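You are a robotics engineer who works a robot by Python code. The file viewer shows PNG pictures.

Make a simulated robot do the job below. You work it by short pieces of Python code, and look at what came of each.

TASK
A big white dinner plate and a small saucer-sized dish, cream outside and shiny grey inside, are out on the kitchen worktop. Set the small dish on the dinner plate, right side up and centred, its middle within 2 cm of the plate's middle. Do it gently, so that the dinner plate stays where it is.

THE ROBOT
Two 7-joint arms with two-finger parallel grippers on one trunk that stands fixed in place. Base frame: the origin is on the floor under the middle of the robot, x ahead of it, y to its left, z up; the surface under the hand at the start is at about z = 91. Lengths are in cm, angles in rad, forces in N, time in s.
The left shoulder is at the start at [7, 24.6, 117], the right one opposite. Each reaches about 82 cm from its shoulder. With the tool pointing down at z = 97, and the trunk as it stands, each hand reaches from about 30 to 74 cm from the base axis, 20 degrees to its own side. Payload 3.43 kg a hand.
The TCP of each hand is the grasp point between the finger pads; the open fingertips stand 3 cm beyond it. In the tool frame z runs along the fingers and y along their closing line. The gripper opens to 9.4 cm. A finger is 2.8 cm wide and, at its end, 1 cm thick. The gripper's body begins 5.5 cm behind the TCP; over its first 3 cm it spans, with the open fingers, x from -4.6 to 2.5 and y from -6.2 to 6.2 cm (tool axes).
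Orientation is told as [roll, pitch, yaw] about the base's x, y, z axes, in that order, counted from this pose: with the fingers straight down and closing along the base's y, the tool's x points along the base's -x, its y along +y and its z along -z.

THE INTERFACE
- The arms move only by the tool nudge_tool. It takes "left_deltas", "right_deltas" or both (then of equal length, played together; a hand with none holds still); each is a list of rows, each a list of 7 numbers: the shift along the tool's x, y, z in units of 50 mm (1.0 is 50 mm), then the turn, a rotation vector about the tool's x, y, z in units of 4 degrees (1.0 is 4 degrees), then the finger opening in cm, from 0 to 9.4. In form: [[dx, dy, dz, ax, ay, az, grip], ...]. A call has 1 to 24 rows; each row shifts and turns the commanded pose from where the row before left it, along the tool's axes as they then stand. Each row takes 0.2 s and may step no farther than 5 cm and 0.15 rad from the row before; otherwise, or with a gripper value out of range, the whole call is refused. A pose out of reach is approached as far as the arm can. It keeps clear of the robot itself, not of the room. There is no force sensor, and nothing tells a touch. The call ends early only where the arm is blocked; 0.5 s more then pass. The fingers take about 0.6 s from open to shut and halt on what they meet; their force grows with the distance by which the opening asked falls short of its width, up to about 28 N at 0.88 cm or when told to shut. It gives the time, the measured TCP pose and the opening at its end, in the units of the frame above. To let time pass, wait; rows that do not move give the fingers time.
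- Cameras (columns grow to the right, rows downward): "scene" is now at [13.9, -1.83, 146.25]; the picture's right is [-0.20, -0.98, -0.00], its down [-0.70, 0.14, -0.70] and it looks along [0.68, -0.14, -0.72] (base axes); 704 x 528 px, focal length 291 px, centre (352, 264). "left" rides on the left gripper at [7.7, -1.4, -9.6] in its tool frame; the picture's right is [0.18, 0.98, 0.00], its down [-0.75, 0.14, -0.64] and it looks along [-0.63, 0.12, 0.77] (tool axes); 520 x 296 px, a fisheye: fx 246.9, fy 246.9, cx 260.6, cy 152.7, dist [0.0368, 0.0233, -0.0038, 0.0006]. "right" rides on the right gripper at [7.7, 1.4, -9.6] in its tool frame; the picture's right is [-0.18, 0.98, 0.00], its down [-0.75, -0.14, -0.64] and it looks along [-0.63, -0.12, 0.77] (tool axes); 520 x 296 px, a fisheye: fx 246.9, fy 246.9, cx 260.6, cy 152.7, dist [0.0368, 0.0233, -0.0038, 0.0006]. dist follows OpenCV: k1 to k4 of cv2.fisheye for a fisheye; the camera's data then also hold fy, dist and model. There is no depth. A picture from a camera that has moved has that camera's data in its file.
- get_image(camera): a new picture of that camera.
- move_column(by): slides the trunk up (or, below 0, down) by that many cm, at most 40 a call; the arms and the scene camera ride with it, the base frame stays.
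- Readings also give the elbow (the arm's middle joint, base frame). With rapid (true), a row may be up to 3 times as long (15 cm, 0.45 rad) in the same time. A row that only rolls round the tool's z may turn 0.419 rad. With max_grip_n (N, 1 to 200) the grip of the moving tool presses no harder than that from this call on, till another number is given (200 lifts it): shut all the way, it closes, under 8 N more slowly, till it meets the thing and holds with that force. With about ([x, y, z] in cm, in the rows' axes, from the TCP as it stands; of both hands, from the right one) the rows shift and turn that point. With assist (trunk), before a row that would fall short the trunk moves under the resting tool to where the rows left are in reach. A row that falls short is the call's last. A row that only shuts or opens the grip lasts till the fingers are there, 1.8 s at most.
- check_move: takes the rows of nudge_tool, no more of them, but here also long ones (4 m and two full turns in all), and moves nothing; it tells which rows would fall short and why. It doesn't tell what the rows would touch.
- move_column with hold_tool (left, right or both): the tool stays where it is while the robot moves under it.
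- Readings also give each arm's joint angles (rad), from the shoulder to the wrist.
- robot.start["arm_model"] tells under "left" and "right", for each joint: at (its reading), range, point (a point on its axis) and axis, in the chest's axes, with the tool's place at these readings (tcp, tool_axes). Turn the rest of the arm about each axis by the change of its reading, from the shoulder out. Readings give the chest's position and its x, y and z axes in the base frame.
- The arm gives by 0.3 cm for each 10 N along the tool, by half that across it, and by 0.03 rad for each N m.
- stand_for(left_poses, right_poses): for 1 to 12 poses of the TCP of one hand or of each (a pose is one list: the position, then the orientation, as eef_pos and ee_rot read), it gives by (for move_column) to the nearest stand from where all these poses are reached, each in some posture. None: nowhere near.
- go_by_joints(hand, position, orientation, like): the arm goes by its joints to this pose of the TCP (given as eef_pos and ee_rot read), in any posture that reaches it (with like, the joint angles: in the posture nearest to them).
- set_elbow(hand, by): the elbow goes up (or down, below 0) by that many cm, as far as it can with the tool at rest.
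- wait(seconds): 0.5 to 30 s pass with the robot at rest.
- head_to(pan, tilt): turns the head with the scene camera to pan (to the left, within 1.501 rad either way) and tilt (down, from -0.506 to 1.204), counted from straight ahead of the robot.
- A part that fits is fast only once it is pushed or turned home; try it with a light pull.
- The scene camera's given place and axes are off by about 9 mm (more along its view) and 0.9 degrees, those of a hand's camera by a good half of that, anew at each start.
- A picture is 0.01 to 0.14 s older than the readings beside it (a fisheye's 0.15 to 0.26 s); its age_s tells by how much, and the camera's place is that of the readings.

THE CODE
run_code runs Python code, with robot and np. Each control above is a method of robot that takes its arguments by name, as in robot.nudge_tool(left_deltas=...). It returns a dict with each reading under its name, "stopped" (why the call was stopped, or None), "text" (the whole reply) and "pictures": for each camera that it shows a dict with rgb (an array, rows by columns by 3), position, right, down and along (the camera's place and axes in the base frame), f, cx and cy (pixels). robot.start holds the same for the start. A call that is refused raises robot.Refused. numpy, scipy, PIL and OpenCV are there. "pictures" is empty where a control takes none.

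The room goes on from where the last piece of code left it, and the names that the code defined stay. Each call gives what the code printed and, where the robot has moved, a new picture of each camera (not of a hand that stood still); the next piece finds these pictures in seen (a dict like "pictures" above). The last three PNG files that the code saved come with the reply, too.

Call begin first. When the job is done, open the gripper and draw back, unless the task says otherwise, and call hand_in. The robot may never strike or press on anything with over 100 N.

Request:
begin()

```text
The code runs in /workdir/runs/start0.
time_s: 0.0
left_eef_pos: [47.36, 13.02, 114.08]
left_ee_rot: [0.0, 0.0, 0.0]
left_finger_gap: 9.38
left_joint angles: [2.772, 0.223, 0.51, 1.74, 0.012, -1.417, 0.979]
left_elbow: [19.46, 29.76, 142.57]
right_eef_pos: [50.82, -31.02, 112.57]
right_ee_rot: [-0.001, -0.001, -0.001]
right_finger_gap: 9.4
right_joint angles: [2.096, 1.026, 1.314, 1.662, 1.098, 2.168, 3.011]
right_elbow: [22.31, -48.04, 125.26]
trunk travel left (down, up): [-75.0, 9.0]
chest position: [0.01, -0.02, 116.96]
chest axes: [[1.0, -0.0004, -0.0001], [0.0004, 1.0, 0.0001], [0.0001, -0.0001, 1.0]]
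head pan, tilt: [-0.201, 0.798]
at 0 s; pictures: scene, right, left
```

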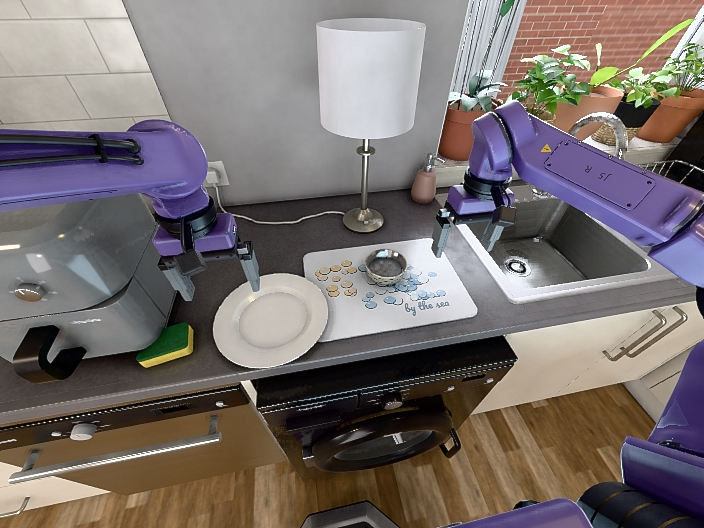

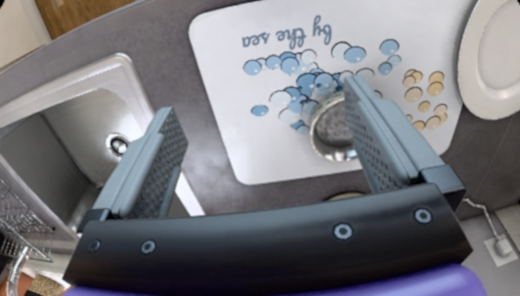

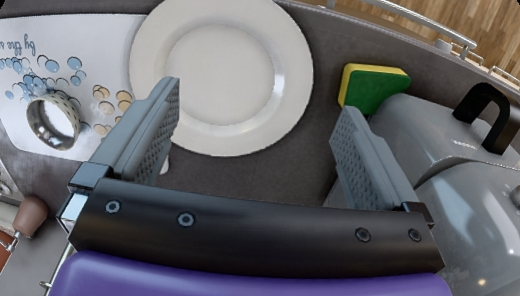

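```python
import cv2
from PIL import Image
print(robot.start.keys())
P=robot.start['pictures']
for k,v in P.items():
    print(k,{a:b for a,b in v.items() if a!='rgb'})
print(robot.start['arm_model'])
def crop(p,x0,y0,x1,y1,s,name):
    im=Image.fromarray(np.asarray(p['rgb']).astype(np.uint8)).crop((x0,y0,x1,y1)).resize(((x1-x0)*s,(y1-y0)*s),Image.BICUBIC); im.save(name)
crop(P['scene'],200,220,490,380,4,'a.png')
crop(P['scene'],350,235,420,300,12,'b.png')
crop(P['left'],0,60,130,190,7,'c.png')
```

```text
dict_keys(['stopped', 'text', 'time_s', 'left_eef_pos', 'left_ee_rot', 'left_finger_gap', 'left_joint angles', 'left_elbow', 'right_eef_pos', 'right_ee_rot', 'right_finger_gap', 'right_joint angles', 'right_elbow', 'trunk travel left (down, up)', 'chest position', 'chest axes', 'head pan, tilt', 'pictures', 'arm_model'])
scene {'position': array([ 13.9 ,  -1.83, 146.25]), 'right': array([-2.005e-01, -9.797e-01, -1.000e-04]), 'down': array([-0.7014,  0.1436, -0.6982]), 'along': array([ 0.684 , -0.1399, -0.716 ]), 'f': 291.2, 'cx': 352.0, 'cy': 264.0, 'age_s': 0.037}
right {'position': array([ 43.13, -29.58, 122.25]), 'right': array([1.848e-01, 9.827e-01, 4.000e-04]), 'down': array([ 0.7535, -0.142 ,  0.6419]), 'along': array([ 0.6309, -0.1184, -0.7668]), 'f': 246.9, 'cx': 260.6, 'cy': 152.7, 'fy': 246.9, 'dist': array([ 0.0368,  0.0233, -0.0038,  0.0006]), 'model': 'fisheye', 'age_s': 0.189}
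left {'position': array([ 39.64,  11.69, 123.68]), 'right': array([-1.821e-01,  9.833e-01,  6.000e-04]), 'down': array([0.7535, 0.1392, 0.6426]), 'along': array([ 0.6318,  0.1174, -0.7662]), 'f': 246.9, 'cx': 260.6, 'cy': 152.7, 'fy': 246.9, 'dist': array([ 0.0368,  0.0233, -0.0038,  0.0006]), 'model': 'fisheye', 'age_s': 0.16}
{'left': {'at': [2.77211, 0.2241, 0.50964, 1.74009, 0.01152, -1.41738, 0.98], 'range': [[-1.15192, 2.96706], [-0.40143, 2.56563], [-2.56563, 2.56563], [0.03491, 2.51327], [-2.86234, 2.86234], [-2.86234, 2.86234], [-3.00197, 3.00197]], 'point': [[6.98, 17.72, 0.01], [6.98, 24.64, 0.01], [10.04, 26.57, 7.9], [19.7, 29.66, 25.7], [29.53, 24.66, 24.35], [47.3, 13.14, 16.07], [47.31, 13.14, 10.57]], 'axis': [[0.0, -1.0, 0.0001], [-0.9326, 0.0, 0.361], [-0.352, -0.2223, -0.9092], [0.385, 0.851, -0.3571], [-0.7817, 0.5064, 0.3641], [-0.7194, -0.4822, 0.4999], [-0.0006, 0.0003, 1.0]], 'slides': [False, False, False, False, False, False, False], 'tcp': [47.32, 13.13, -2.93], 'tool_axes': [[-1.0, 0.0, -0.0006], [0.0, 1.0, -0.0003], [0.0006, -0.0003, -1.0]]}, 'right': {'at': [2.09649, 1.02695, 1.31476, 1.66155, 1.09834, 2.16822, 3.00999], 'range': [[-1.15192, 2.96706], [-0.40143, 2.56563], [-2.56563, 2.56563], [0.03491, 2.51327], [-2.86234, 2.86234], [-2.86234, 2.86234], [-3.00197, 3.00197]], 'point': [[6.98, -17.7, 0.01], [6.98, -24.62, 0.01], [10.87, -32.05, 2.27], [22.44, -47.91, 8.11], [32.54, -44.14, 10.78], [50.72, -31.04, 14.69], [50.72, -31.03, 9.19]], 'axis': [[0.0, -1.0, 0.0001], [0.5019, -0.0001, -0.8649], [0.4475, -0.8557, 0.2598], [-0.2981, 0.1311, 0.9455], [0.7991, 0.576, 0.1721], [0.1147, 0.8586, -0.4997], [0.0002, 0.0005, -1.0]], 'slides': [False, False, False, False, False, False, False], 'tcp': [50.72, -31.03, -4.31], 'tool_axes': [[-1.0, 0.001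, -0.0002], [0.001, 1.0, 0.0005], [0.0002, 0.0005, -1.0]]}}
at 0 s; pictures: a.png, b.png, c.png
```

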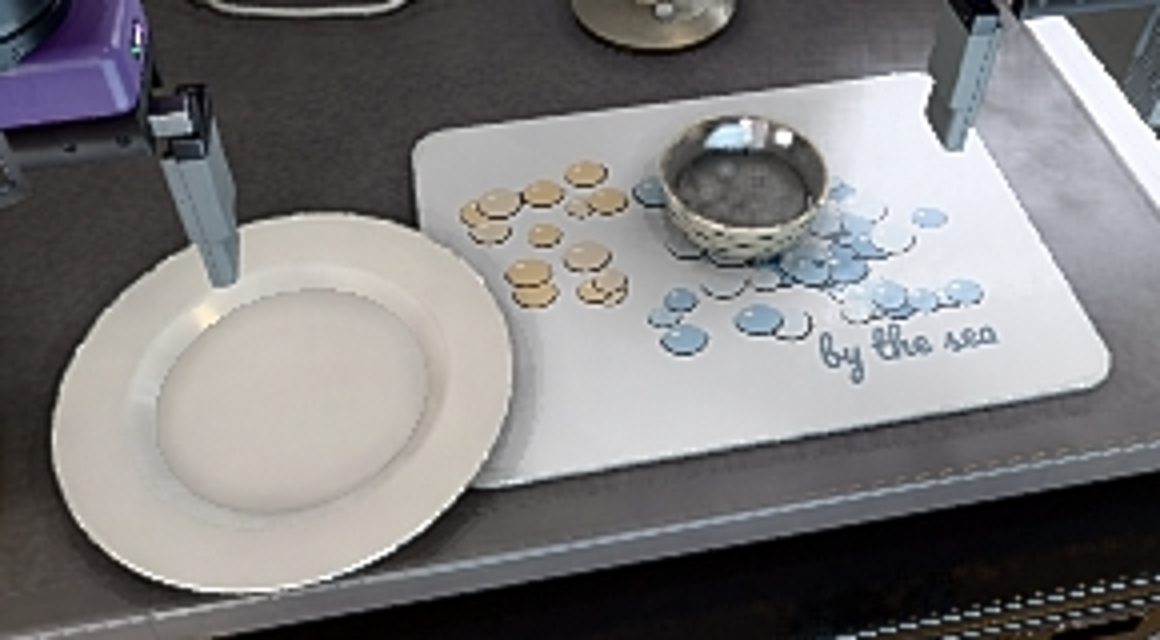

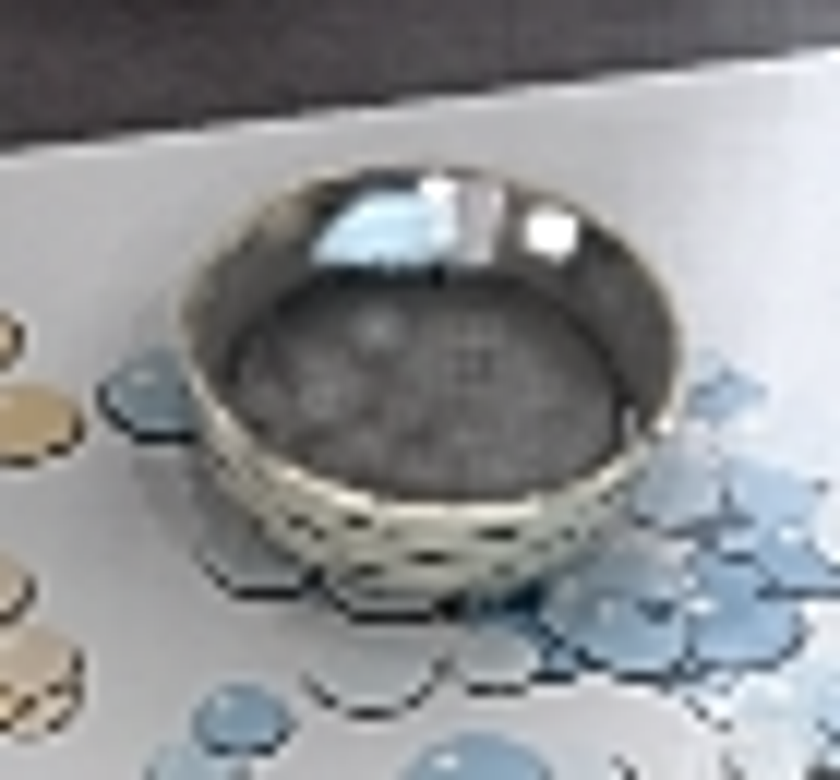

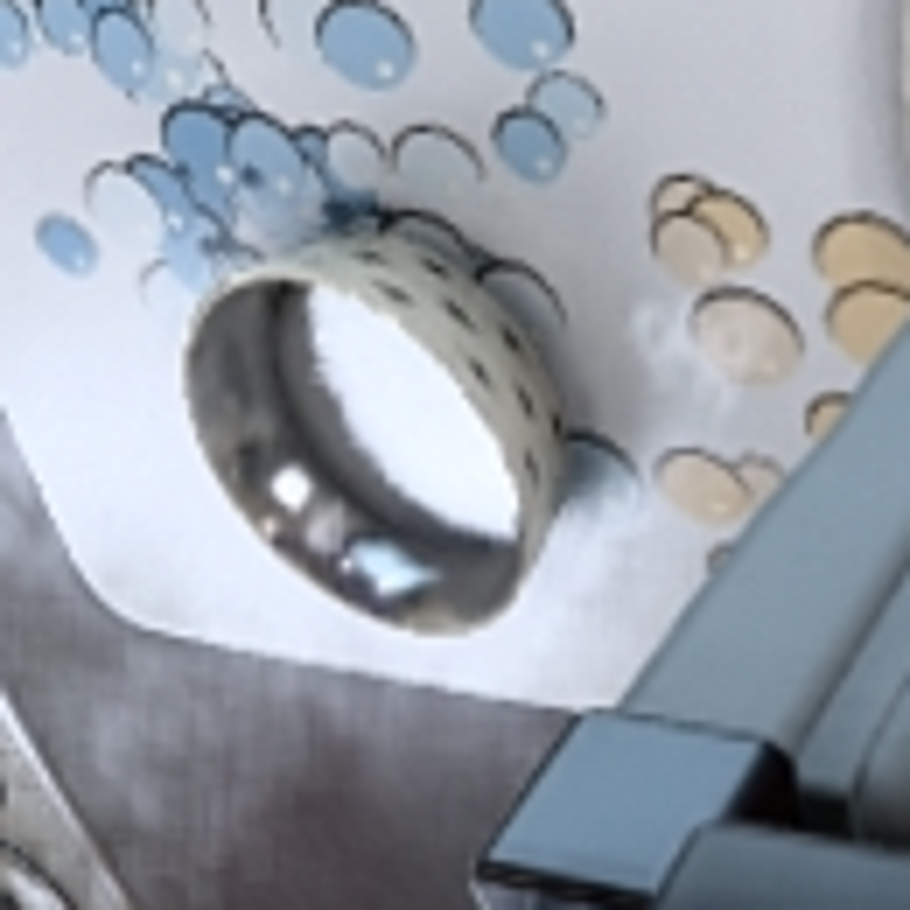

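```python
from scipy.optimize import least_squares
from scipy.spatial.transform import Rotation as Rot
def ray(p,u,v):
    x=(u-p['cx'])/p['f']; y=(v-p['cy'])/p.get('fy',p['f'])
    if p.get('model')=='fisheye':
        td=np.hypot(x,y); k=p['dist']; t=td
        for _ in range(20):
            t=t-(t*(1+k[0]*t**2+k[1]*t**4+k[2]*t**6+k[3]*t**8)-td)/(1+3*k[0]*t**2+5*k[1]*t**4+7*k[2]*t**6+9*k[3]*t**8)
        s=np.sin(t)/max(td,1e-9); d=np.array([x*s,y*s,np.cos(t)])
    else: d=np.array([x,y,1.]); d/=np.linalg.norm(d)
    return d[0]*np.array(p['right'])+d[1]*np.array(p['down'])+d[2]*np.array(p['along'])
def proj(p,X):
    X=np.atleast_2d(X)-p['position']
    x,y,z=X@p['right'],X@p['down'],X@p['along']
    if p.get('model')=='fisheye':
        r=np.hypot(x,y); t=np.arctan2(r,z); k=p['dist']
        td=t*(1+k[0]*t**2+k[1]*t**4+k[2]*t**6+k[3]*t**8)
        return np.c_[p['cx']+p['f']*td*x/r,p['cy']+p['f']*td*y/r]
    return np.c_[p['cx']+p['f']*x/z,p['cy']+p['f']*y/z]
def onz(p,u,v,z):
    d=ray(p,u,v); return p['position']+d*(z-p['position'][2])/d[2]
def fitc(pts):
    pts=np.array(pts)[:,:2]; A=np.c_[2*pts,np.ones(len(pts))]; s=np.linalg.lstsq(A,(pts**2).sum(1),rcond=None)[0]
    r=np.sqrt(s[2]+s[0]**2+s[1]**2); return np.round([s[0],s[1],r,np.std(np.linalg.norm(pts-s[:2],axis=1))],2)
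def un(pts,x0,y0,s): return [((a+.5)/s+x0-.5,(b+.5)/s+y0-.5) for a,b in pts]
ds=un([(183,320),(230,225),(320,178),(430,168),(560,195),(650,265),(683,350),(650,445),(560,500),(450,515),(330,498),(230,430)],350,235,12)
dl=un([(185,370),(210,295),(280,265),(370,290),(460,375),(520,480),(527,560),(490,625),(440,637),(350,605),(250,515),(200,435)],0,60,7)
ps=un([(52,430),(90,330),(200,242),(330,212),(440,245),(505,325),(510,400),(470,485),(380,558),(250,592),(130,567),(70,500)],200,220,4)
pl=[(130,60),(138,30),(160,3),(290,12),(311,50),(312,80),(298,120),(265,148),(225,156),(190,150),(134,90)]
for z in [91,92,93,94,95,96,97]:
    print(z,'dish',fitc([onz(P['scene'],*q,z) for q in ds]),fitc([onz(P['left'],*q,z) for q in dl]),'plate',fitc([onz(P['scene'],*q,z) for q in ps]),fitc([onz(P['left'],*q,z) for q in pl]))
def tri(obs):
    A=np.zeros((3,3));b=np.zeros(3)
    for p,u,v in obs:
        d=ray(p,u,v);M=np.eye(3)-np.outer(d,d);A+=M;b+=M@p['position']
    X=np.linalg.solve(A,b); return np.round(X,2),[np.round(proj(p,X)[0]-[u,v],1) for p,u,v in obs]
print(tri([(P['scene'],*un([(929,217)],200,220,4)[0]),(P['left'],*un([(66,245)],0,60,7)[0]),(P['right'],260,110.5)]))
print(tri([(P['scene'],*un([(684,339)],200,220,4)[0]),(P['left'],*un([(521,20)],0,60,7)[0]),(P['right'],389,47)]))
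print('lamp',onz(P['scene'],363,220,92))
```

```text
91 dish [ 6.552e+01 -2.153e+01  5.510e+00  5.000e-02] [ 67.21 -25.26   6.25   0.11] plate [54.79  8.4  12.68  0.09] [54.9   8.36 13.7   0.16]
92 dish [ 6.459e+01 -2.117e+01  5.410e+00  5.000e-02] [ 66.37 -24.13   6.06   0.1 ] plate [54.05  8.21 12.45  0.09] [54.43  8.47 13.28  0.16]
93 dish [ 6.365e+01 -2.081e+01  5.310e+00  5.000e-02] [ 65.52 -23.     5.87   0.1 ] plate [53.31  8.03 12.22  0.09] [53.97  8.57 12.86  0.15]
94 dish [ 6.272e+01 -2.046e+01  5.210e+00  5.000e-02] [ 64.68 -21.87   5.68   0.1 ] plate [52.57  7.84 11.99  0.09] [53.5   8.67 12.44  0.15]
95 dish [ 6.178e+01 -2.010e+01  5.110e+00  5.000e-02] [ 63.84 -20.74   5.48   0.09] plate [51.83  7.66 11.76  0.08] [53.03  8.77 12.02  0.14]
96 dish [ 6.085e+01 -1.974e+01  5.010e+00  5.000e-02] [ 62.99 -19.61   5.29   0.09] plate [51.09  7.47 11.53  0.08] [52.56  8.87 11.6   0.14]
97 dish [ 5.992e+01 -1.939e+01  4.910e+00  5.000e-02] [ 62.15 -18.48   5.1    0.09] plate [50.35  7.29 11.3   0.08] [52.1   8.97 11.19  0.13]
(array([ 60.1 , -32.72,  91.42]), [array([ 1.5, -4.3]), array([ 2.6, -2.3]), array([ 0.8, -3.9])])
(array([ 53.2 , -14.4 ,  91.66]), [array([ 0.5, -2.8]), array([ 2.1, -1.5]), array([-0.5, -2.6])])
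lamp [ 83.42518049 -19.47822949  92.        ]
at 0 s; pictures: none, as the robot has not moved
```

```python
R0=np.diag([-1.,1,-1])
def Rm(rpy): return Rot.from_euler('xyz',rpy).as_matrix()@R0
state={'r':robot.start}
grip={'left':9.4,'right':9.4}
def pose(h):
    r=state['r']; return np.array(r[h+'_eef_pos'],float),Rm(r[h+'_ee_rot'])
def rows_to(p0,Ra,p1,Rb,g,step=2.5,astep=0.08,ease=True):
    rv=Rot.from_matrix(Ra.T@Rb).as_rotvec(); d=np.array(p1,float)-p0
    n=int(max(1,np.ceil(np.linalg.norm(d)/step),np.ceil(np.linalg.norm(rv)/astep)))
    if ease and n>=2:
        w=np.r_[0.3,0.7,np.ones(n-2),0.7,0.3]
    else: w=np.ones(n)
    w=w/w.sum(); rows=[];R=Ra.copy()
    for a in w:
        rows.append(list(R.T@d*a/5)+list(rv*a/np.radians(4))+[g]); R=R@Rot.from_rotvec(rv*a).as_matrix()
    return [[float(x) for x in r] for r in rows]
def rep(r,h): print(h,r[h+'_eef_pos'],r[h+'_ee_rot'],'gap',r[h+'_finger_gap'],'elbow',r[h+'_elbow'],'stopped',r['stopped'],'t',r['time_s'])
def move(h,p,rpy,g=None,step=2.5,astep=0.08,check=False,**kw):
    if g is None: g=grip[h]
    p0,Ra=pose(h); rows=rows_to(p0,Ra,p,Rm(rpy),g,step,astep)
    if check:
        print(robot.check_move(**{h+'_deltas':rows})['text']); return
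    grip[h]=g
    for i in range(0,len(rows),24):
        r=robot.nudge_tool(**{h+'_deltas':rows[i:i+24]},**kw); state['r']=r
        if r['stopped']: break
    rep(r,h); return r
S=P['scene']
for nm,q in dict(fryR=(168,320),fryF=(110,355),sponge=(165,350),edge=(250,372),soap=(422,203)).items(): print(nm,onz(S,*q,91))
for x in [70,72,74]:
    d=ray(S,367,139); print('shade front bottom',S['position']+d*(x-S['position'][0])/d[0])
for q in [(321,122),(414,122),(316,23),(425,25)]:
    d=ray(S,*q); print('shade side',S['position']+d*(83.4-S['position'][0])/d[0])
move('left',[36,24,120],[0,0,0],check=True)
move('right',[58,-22,112],[0,0,0],check=True)
```

```text
fryR [57.81667582 31.1011959  91.        ]
fryF [51.24794964 40.7058979  91.        ]
sponge [50.18536477 30.02359076 91.        ]
edge [41.90124817 12.70756933 91.        ]
soap [ 89.80105113 -41.14978091  91.        ]
shade front bottom [ 70.         -16.33374625 122.29085785]
shade front bottom [ 72.         -16.85081386 121.43669948]
shade front bottom [ 74.         -17.36788146 120.58254111]
shade side [ 83.4         -8.83921723 121.33175328]
shade side [ 83.4        -31.40956791 119.70686516]
shade side [ 83.4         -9.24902608 138.80281377]
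shade side [ 83.4        -30.75600298 138.03329352]
every row is in reach
every row is in reach
at 0 s; pictures: scene
```

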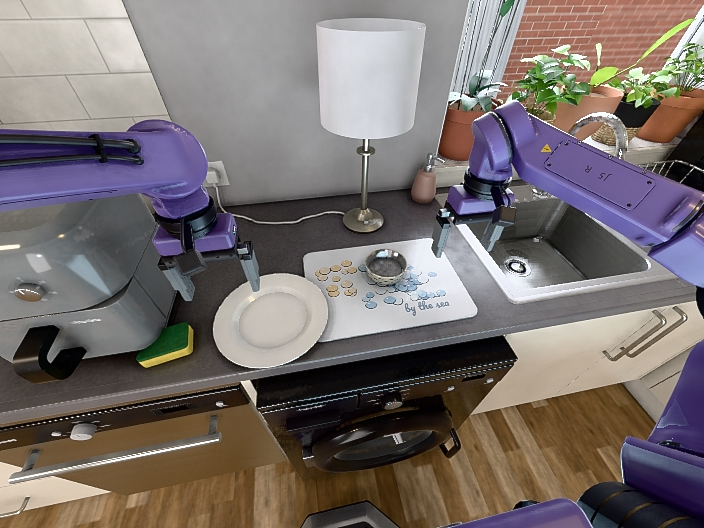

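```python
views=[]
r=move('left',[36,25,118],[0,0,0])
r=move('right',[58,-21,112],[0,0,0])
robot.wait(seconds=0.5)
def snap(c):
    p=robot.get_image(camera=c)['pictures'][c]; return p
v1=snap('right'); s1=snap('scene'); l1=snap('left')
crop(v1,160,0,360,160,5,'a.png')
```

```text
left [35.97, 25.11, 117.96] [0.0, -0.002, 0.0] gap 9.38 elbow [12.04, 48.73, 132.72] stopped None t 2.5
right [58.05, -20.99, 111.95] [-0.001, 0.001, -0.001] gap 9.4 elbow [31.39, -39.52, 123.03] stopped None t 4.3
at 5 s; pictures: scene, right, left, a.png
```

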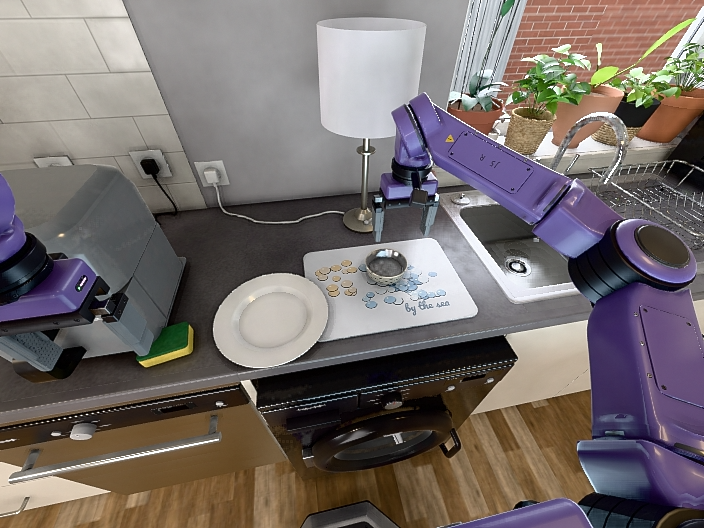

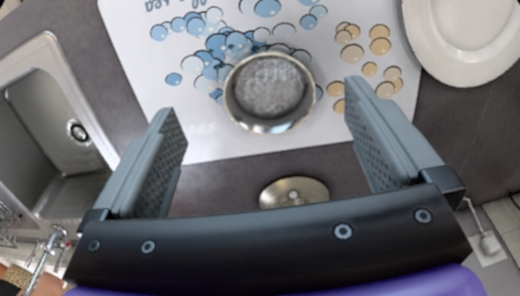

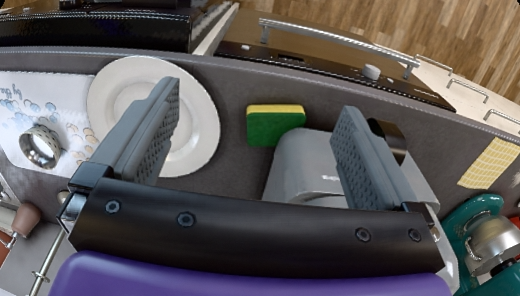

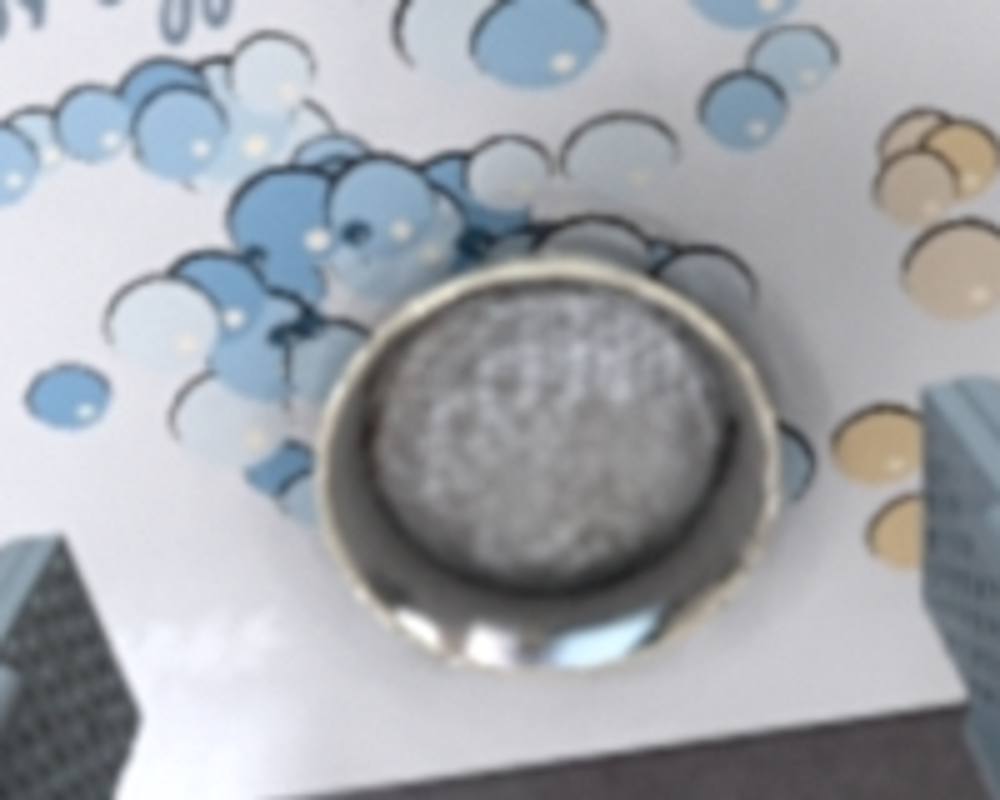

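```python
def look(p,rpy=[0,0,0]):
    move('right',p,rpy); state['r']=robot.wait(seconds=0.5); return snap('right')
v2=look([62,-20.5,104])
v3=look([51,-20.5,102])
look([51,-16,112])
v4=look([49,7,111])
s4=snap('scene')
v5=look([53,7,116])
crop(v2,160,0,360,160,5,'a.png')
crop(v3,170,50,350,200,6,'b.png')
crop(v4,100,0,420,220,3,'c.png')
```

```text
right [61.83, -20.51, 104.08] [-0.001, 0.001, -0.001] gap 9.4 elbow [33.01, -37.14, 117.8] stopped None t 6.4
right [51.23, -20.47, 102.25] [-0.001, -0.001, -0.001] gap 9.4 elbow [28.4, -43.19, 109.83] stopped None t 8.8
right [50.95, -15.98, 111.88] [-0.001, -0.001, -0.001] gap 9.4 elbow [31.76, -39.51, 116.73] stopped None t 11.3
right [50.08, -2.17, 111.41] [0.005, 0.003, 0.006] gap 9.4 elbow [35.72, -28.72, 115.21] stopped None t 13.7
right [52.68, 6.99, 116.03] [0.001, 0.001, 0.005] gap 9.4 elbow [34.94, -17.28, 120.63] stopped None t 16.1
at 17 s; pictures: scene, right, a.png, b.png, c.png
```

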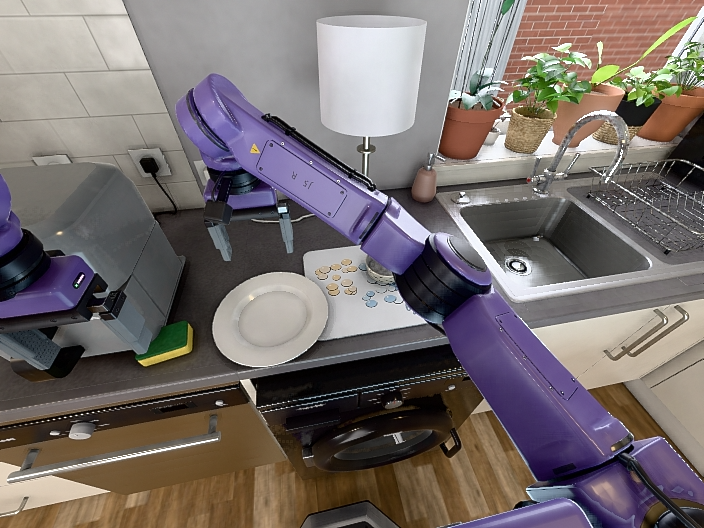

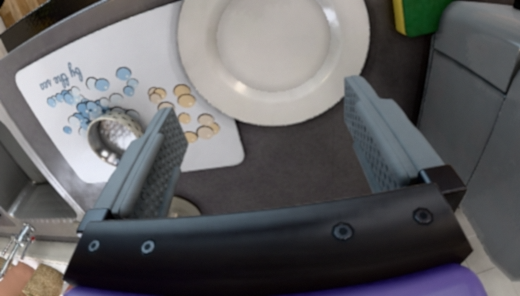

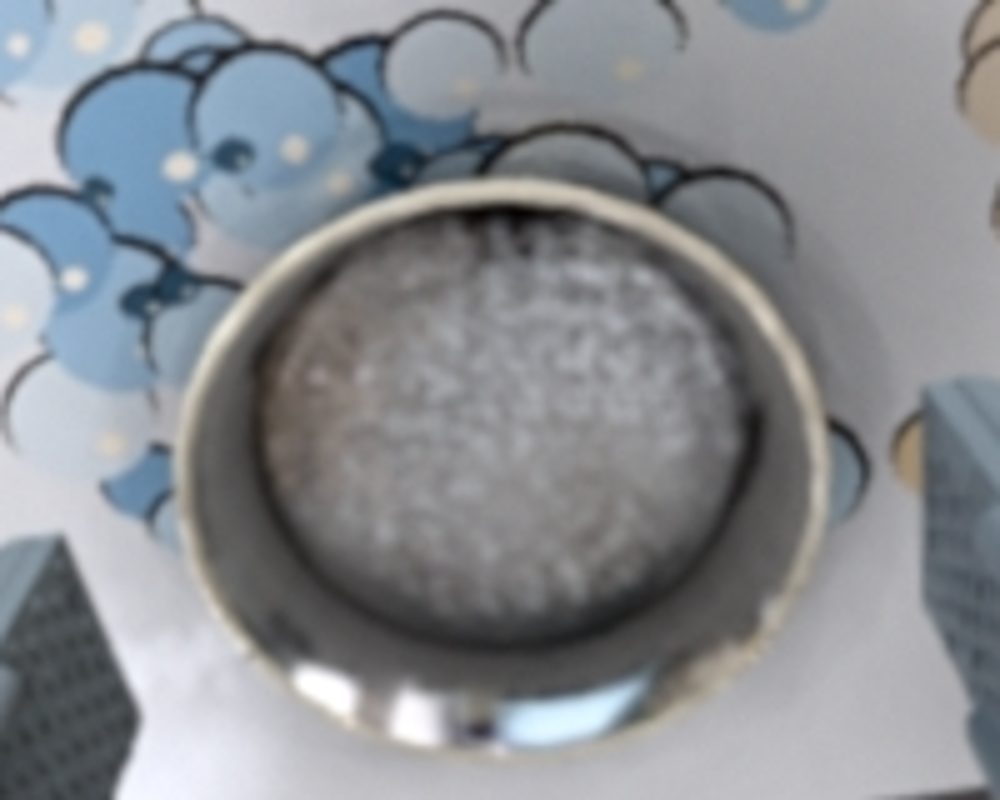

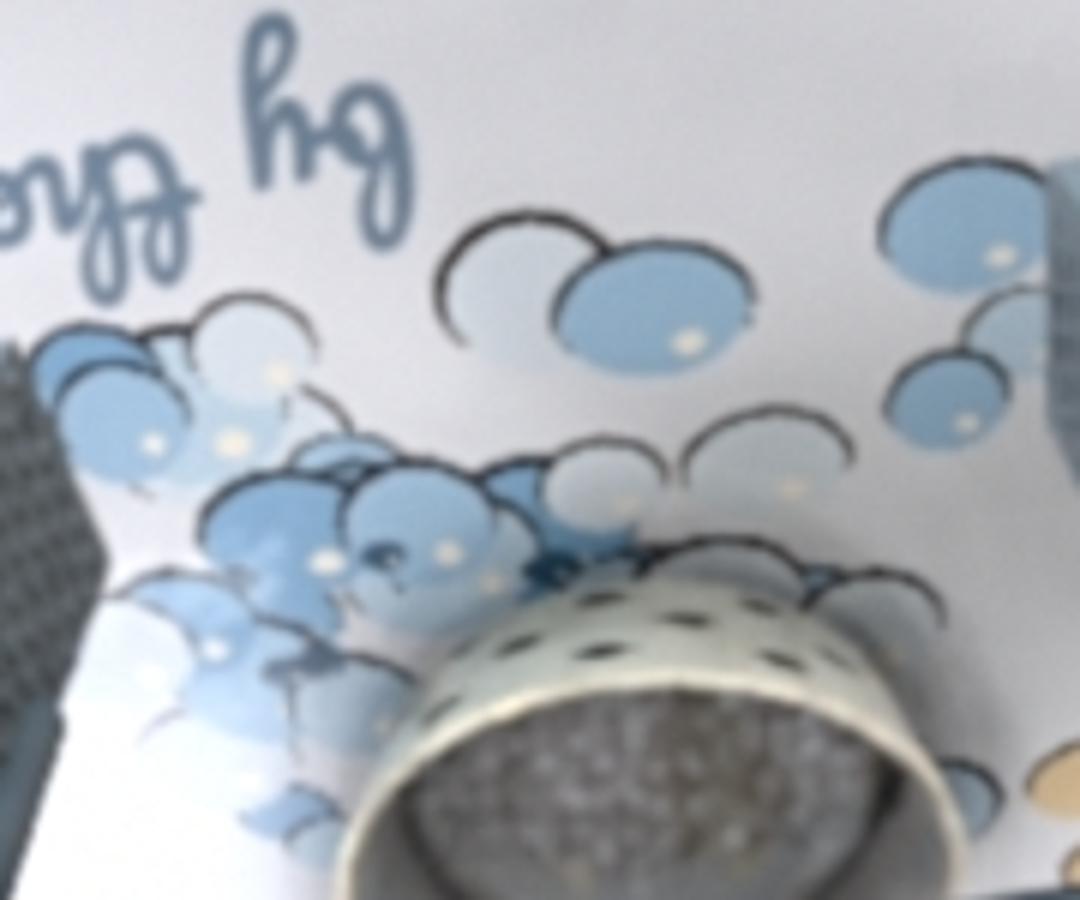

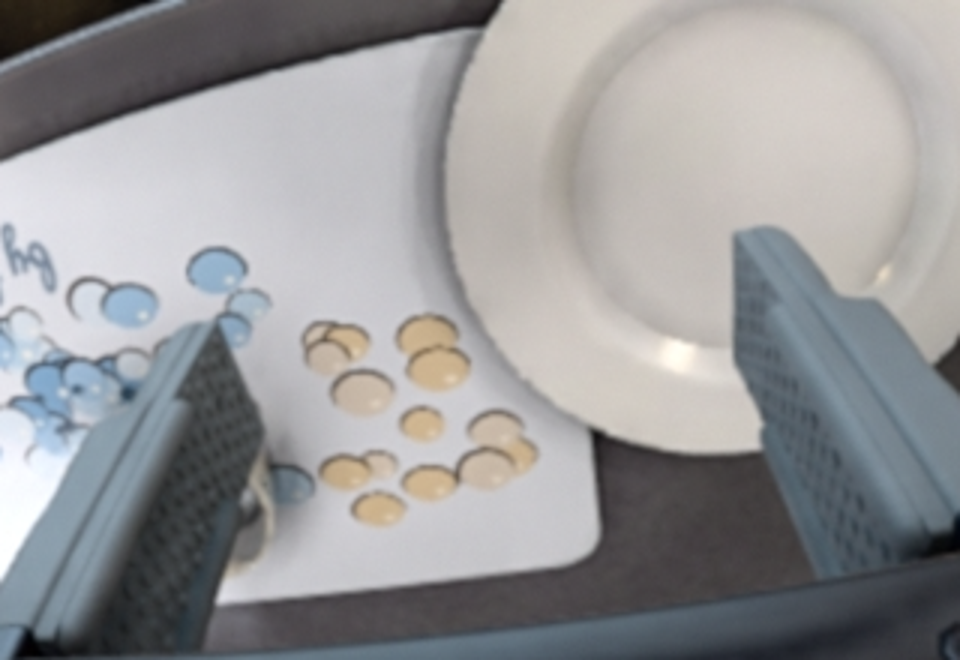

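```python
U1=lambda q:un(q,160,0,5); U3=lambda q:un(q,170,50,6)
for a,b,c in [((317,240),(181,164),(326,562)),((401,230),(295,149),(448,552)),((234,317),(75,278),(214,649)),((255,146),(90,38),(232,442))]:
    print(tri([(v1,*U1([a])[0]),(v2,*U1([b])[0]),(v3,*U3([c])[0])]))
d1=U1([(316,480),(340,380),(420,295),(550,256),(680,290),(760,385),(783,480),(750,585),(660,650),(540,674),(430,655),(345,585)])
d2=U1([(174,480),(200,355),(300,240),(400,192),(510,178),(650,205),(770,305),(832,460),(800,605),(700,705),(500,760),(340,730),(220,630)])
d3=U3([(335,880),(380,785),(480,708),(660,668),(830,708),(925,790),(968,880)])
f1=U1([(368,440),(400,525),(480,582),(550,594),(640,575),(710,505),(733,430)])
f2=U1([(255,400),(275,500),(350,590),(450,638),(530,644),(640,610),(725,520),(755,420)])
f3=U3([(405,810),(425,865),(860,850),(885,790)])
def fit3(obs,x0):
    def res(x):
        o=[]
        for p,pts in obs:
            o+=[np.linalg.norm(onz(p,*q,x[2])[:2]-x[:2])-x[3] for q in pts]
        return o
    s=least_squares(res,x0); return np.round(s.x,2),np.round(np.std(s.fun),3)
print('rim',fit3([(v1,d1),(v2,d2),(v3,d3)],[62,-20,95,5]))
print('floor',fit3([(v1,f1),(v2,f2),(v3,f3)],[62,-20,93,4]))
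for z in [94,95,96]: print(z,[fitc([onz(p,*q,z) for q in d]) for p,d in [(v1,d1),(v2,d2),(v3,d3)]])
crop(v5,160,0,400,150,4,'a.png')
for y in [3,13]:
  for rr in [0,0.25,-0.25]:
    print(y,rr); move('right',[53.5,y,98],[rr,0,0],check=True)
print(state['r']['text'])
```

```text
(array([ 57.67, -25.4 ,  92.17]), [array([-0.7, -1.1]), array([-0.3,  1.3]), array([1.1, 0.1])])
(array([ 57.9 , -23.36,  92.11]), [array([-0.7, -0.9]), array([-0. ,  1.1]), array([0.8, 0.1])])
(array([ 59.17, -27.96,  92.17]), [array([-0.7, -0.8]), array([-0.2,  1. ]), array([ 1., -0.])])
(array([ 55.09, -26.29,  92.08]), [array([-0.8, -1. ]), array([0.1, 1. ]), array([1. , 0.2])])
rim (array([ 63.93, -20.88,  95.32,   5.63]), np.float64(0.129))
floor (array([ 64.05, -20.83,  92.3 ,   4.75]), np.float64(0.144))
94 [array([ 64.7 , -20.88,   5.93,   0.1 ]), array([ 6.452e+01, -2.099e+01,  6.010e+00,  5.000e-02]), array([ 65.48, -21.2 ,   6.  ,   0.13])]
95 [array([ 64.2 , -20.82,   5.72,   0.09]), array([ 6.400e+01, -2.089e+01,  5.710e+00,  5.000e-02]), array([ 64.24, -21.08,   5.67,   0.12])]
96 [array([ 63.69, -20.77,   5.51,   0.09]), array([ 6.348e+01, -2.079e+01,  5.400e+00,  5.000e-02]), array([ 63.  , -20.95,   5.33,   0.12])]
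3 0
every row is in reach
3 0.25
every row is in reach
3 -0.25
every row is in reach
13 0
right hand would fall short: row 8, 9, 10 (row 8: the arm would meet the robot's body; short by 0.6 cm and 0.0 rad; another posture of the arm reaches the last pose; with assist the robot looks for a place from which the rows are in reach)
13 0.25
right hand would fall short: row 8, 9, 10 (row 8: joint 3, 7 at its end (1 is at the shoulder); short by 0.6 cm and 0.017 rad; another posture of the arm reaches the last pose; with assist the robot looks for a place from which the rows are in reach)
13 -0.25
right hand would fall short: row 7, 8, 9, 10 (row 7: joint 2, 7 at its end (1 is at the shoulder); short by 0.9 cm and 0.017 rad; no clear posture reaches the last pose from here; it does with the tool turned by [0.192, -0.175, 0.052] rad about the base axes; with assist the robot looks for a place from which the rows are in reach)
time_s: 16.6
left_eef_pos: [35.94, 25.13, 117.97]
left_ee_rot: [0.0, 0.0, 0.0]
left_finger_gap: 9.38
left_joint angles: [2.965, 1.028, 0.71, 2.138, -0.183, -2.023, 1.517]
left_elbow: [11.96, 48.6, 132.3]
right_eef_pos: [52.69, 6.99, 116.03]
right_ee_rot: [0.001, 0.001, 0.005]
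right_finger_gap: 9.4
right_joint angles: [1.672, -0.161, 2.101, 0.902, 0.113, 2.763, 2.962]
right_elbow: [34.89, -17.49, 120.88]
trunk travel left (down, up): [-74.5, 9.5]
chest position: [0.03, -0.01, 116.4]
chest axes: [[1.0, 0.0, -0.0001], [0.0, 1.0, -0.0002], [0.0001, 0.0002, 1.0]]
head pan, tilt: [-0.201, 0.798]
at 17 s; pictures: scene, a.png
```

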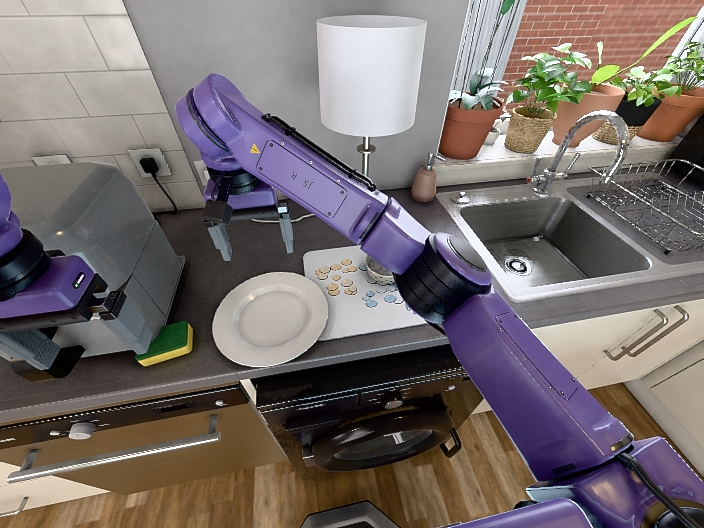

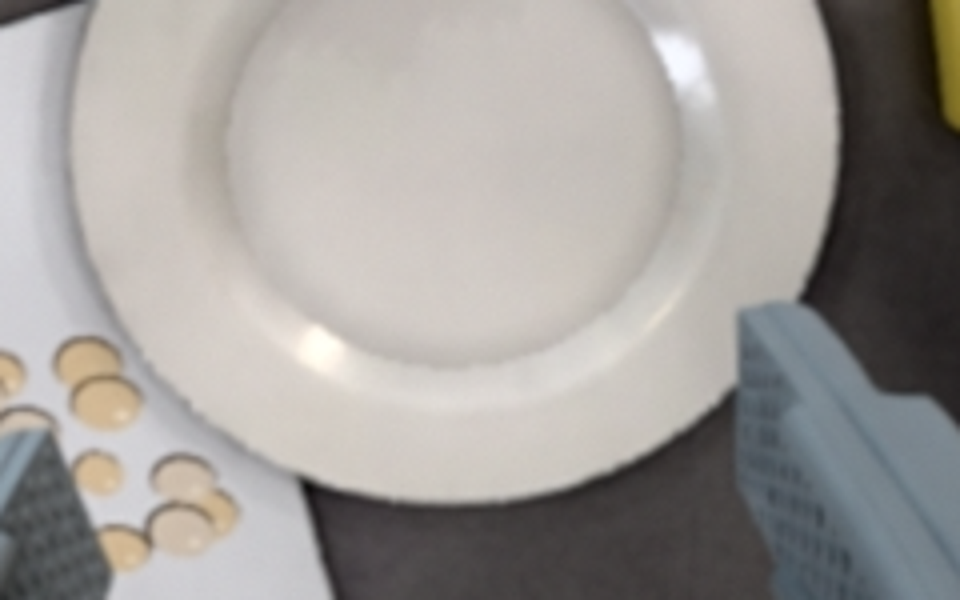

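```python
move('right',[50,3,113],[0,0,0.5],check=True)
v6=look([51,3,113],[0,0,0.5])
s6=snap('scene')
v7=look([58,-17,110],[0,0,0.9])
v8=look([57,-24,108],[0.3,0,0.3])
v9=look([52,-22,105],[0,-0.4,0.2])
Image.fromarray(np.vstack([np.hstack([v6['rgb'],v7['rgb']]),np.hstack([v8['rgb'],v9['rgb']])])).save('a.png')
print(state['r']['text'])
```

```text
every row is in reach
right [51.17, 2.84, 113.12] [0.002, 0.002, 0.5] gap 9.4 elbow [36.06, -23.74, 118.2] stopped None t 18.7
right [58.2, -17.09, 110.04] [-0.002, -0.005, 0.902] gap 9.4 elbow [33.44, -36.92, 117.58] stopped None t 21.9
right [56.83, -23.86, 107.98] [0.301, 0.001, 0.298] gap 9.4 elbow [30.35, -42.22, 113.33] stopped None t 25.0
right [52.03, -22.09, 104.92] [0.004, -0.4, 0.197] gap 9.4 elbow [24.75, -45.73, 106.96] stopped None t 27.7
time_s: 28.2
left_eef_pos: [35.89, 25.07, 118.04]
left_ee_rot: [0.0, 0.0, 0.0]
left_finger_gap: 9.38
left_joint angles: [2.957, 1.033, 0.721, 2.138, -0.183, -2.03, 1.524]
left_elbow: [12.13, 48.48, 132.22]
right_eef_pos: [52.02, -22.07, 104.91]
right_ee_rot: [0.003, -0.398, 0.199]
right_finger_gap: 9.4
right_joint angles: [0.972, 0.874, 2.443, 2.023, 0.339, 2.192, 3.012]
right_elbow: [24.75, -45.73, 106.96]
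trunk travel left (down, up): [-74.5, 9.5]
chest position: [-0.03, 0.1, 116.5]
chest axes: [[1.0, 0.0, -0.0001], [0.0, 1.0, 0.0], [0.0001, 0.0, 1.0]]
head pan, tilt: [-0.201, 0.798]
at 28 s; pictures: scene, right, a.png
```

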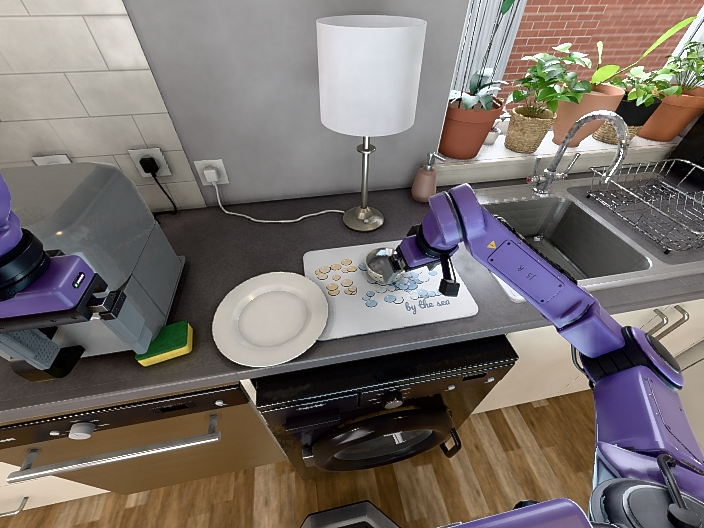

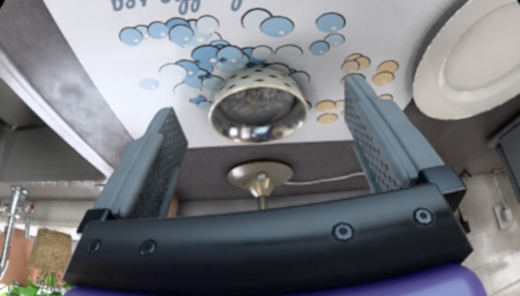

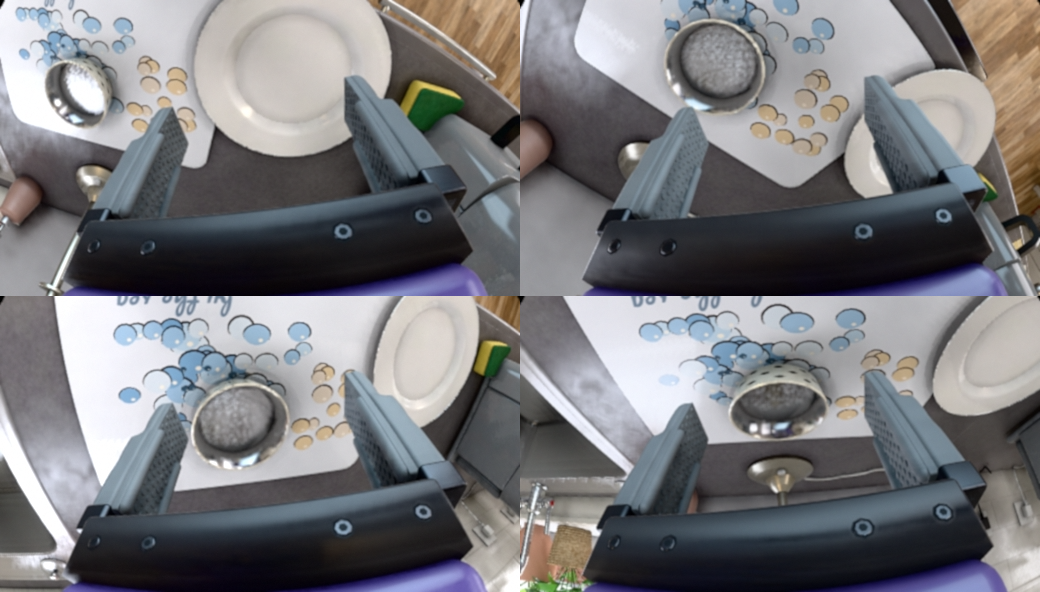

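```python
V=[P['right'],v1,v2,v3,v4,v5,v6,v7,v8,v9]
def ortho(p,z,x0=42,x1=75,y0=-42,y1=2,s=15):
    xs=np.arange(x1,x0,-1/s); ys=np.arange(y1,y0,-1/s)
    X,Y=np.meshgrid(xs,ys,indexing='ij'); uv=proj(p,np.c_[X.ravel(),Y.ravel(),np.full(X.size,z)]).astype(np.float32)
    mx,my=uv[:,0].reshape(X.shape),uv[:,1].reshape(X.shape)
    im=cv2.remap(np.asarray(p['rgb']).astype(np.uint8),mx,my,cv2.INTER_CUBIC)
    return im,mx,my,X,Y
fm=np.zeros((296,520),np.uint8)
cv2.fillPoly(fm,[np.array([(158,102),(178,102),(193,140),(178,210),(362,190),(340,110),(340,70),(365,70),(410,98),(450,160),(480,190),(480,296),(55,296),(75,205)])],0)
cv2.fillPoly(fm,[np.array([(158,102),(178,102),(193,140),(178,210),(362,190),(340,110),(340,70),(365,70),(410,98),(450,160),(480,190),(480,296),(55,296),(75,205),(110,165)])[[0,1,2,3,4,5,6,7,8,9,10,11,12,13,14]]],255)
fm[:3]=255;fm[:,:3]=255
O=[]
for p in V:
    im,mx,my,X,Y=ortho(p,91.8)
    m=cv2.remap(fm,mx,my,cv2.INTER_NEAREST,borderValue=255)
    dm=np.zeros((296,520),np.uint8); th=np.linspace(0,6.28,40)
    pts=np.vstack([proj(p,np.c_[63.9+r*np.cos(th),-20.9+r*np.sin(th),np.full(40,z)]) for r,z in [(6.1,95.4),(5,92)]])
    cv2.fillConvexPoly(dm,cv2.convexHull(pts.astype(np.int32)),255)
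    m=m|cv2.remap(dm,mx,my,cv2.INTER_NEAREST)
    g=im.astype(np.float32); g=cv2.GaussianBlur(g,(0,0),1.5)-cv2.GaussianBlur(g,(0,0),10)
    O.append((g,m,mx,my,im))
ref=1; h=20; sr=16
g0,m0=O[ref][:2]
mk=(cv2.dilate(m0,np.ones((2*h+1,2*h+1),np.uint8))==0)&(Y<-3)&(Y>-36)&(X<68)&(X>47)
cs=cv2.goodFeaturesToTrack(g0.mean(2),60,0.05,18,mask=mk.astype(np.uint8),blockSize=15)[:,0].astype(int)
obs=[];pts0=[]
for j,(c,rw) in enumerate(cs):
    T=g0[rw-h:rw+h+1,c-h:c+h+1]; pts0.append([X[rw,c],Y[rw,c]])
    for i,(g,m,mx,my,_) in enumerate(O):
        W=g[rw-h-sr:rw+h+sr+1,c-h-sr:c+h+sr+1]
        if W.shape[:2]!=(2*(h+sr)+1,)*2: continue
        cc=cv2.matchTemplate(W,T,cv2.TM_CCOEFF_NORMED); a,b=np.unravel_index(cc.argmax(),cc.shape)
        if cc.max()<0.8 or min(a,b)==0 or max(a,b)==2*sr: continue
        rr,c2=rw+a-sr,c+b-sr
        if m[rr-h:rr+h+1,c2-h:c2+h+1].any(): continue
        da=0.5*(cc[a-1,b]-cc[a+1,b])/(cc[a-1,b]-2*cc[a,b]+cc[a+1,b]); db=0.5*(cc[a,b-1]-cc[a,b+1])/(cc[a,b-1]-2*cc[a,b]+cc[a,b+1])
        u=cv2.getRectSubPix(mx,(1,1),(float(c2+db),float(rr+da)))[0,0]; v=cv2.getRectSubPix(my,(1,1),(float(c2+db),float(rr+da)))[0,0]
        obs.append((i,j,u,v))
obs=np.array(obs); print(len(cs),np.bincount(obs[:,0].astype(int)))
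def corr(p,x):
    C=np.c_[p['right'],p['down'],p['along']]; q=dict(p)
    q['position']=p['position']+C@x[:3]; C2=C@Rot.from_rotvec(x[3:6]).as_matrix()
    q['right'],q['down'],q['along']=C2.T; return q
def res(x):
    Pt=np.c_[x[7:].reshape(-1,2),np.full(len(cs),x[6])]; o=[]
    for i,p in enumerate(V):
        k=obs[obs[:,0]==i]
        if len(k): o.append((proj(corr(p,x),Pt[k[:,1].astype(int)])-k[:,2:]).ravel())
    return np.r_[np.concatenate(o),x[:3]/0.3*1.5,x[3:6]/0.006*1.5]
x0=np.r_[np.zeros(6),91.8,np.ravel(pts0)]
s=least_squares(res,x0,loss='soft_l1'); print(np.std(res(x0)),np.std(s.fun),np.round(s.x[:7],4))
cal=s.x[:6]
C=lambda p:corr(p,cal)
print('rim',fit3([(C(v1),d1),(C(v2),d2),(C(v3),d3)],[62,-20,95,5]))
print('floor',fit3([(C(v1),f1),(C(v2),f2),(C(v3),f3)],[62,-20,93,4]))
crop(v9,195,50,325,155,8,'a.png')
crop(v6,185,0,405,170,5,'b.png')
crop(v8,180,65,310,185,8,'c.png')
```

```text
36 [32 36 15  8 29 27 29 15 26 28]
1.7277464112852128 0.5818224933158898 [1.00900e-01 4.26800e-01 1.01920e+00 6.30000e-03 9.00000e-04 1.00000e-04
 9.16249e+01]
rim (array([ 64.76, -20.92,  94.76,   5.61]), np.float64(0.124))
floor (array([ 64.88, -20.85,  91.69,   4.76]), np.float64(0.134))
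at 28 s; pictures: a.png, b.png, c.png
```

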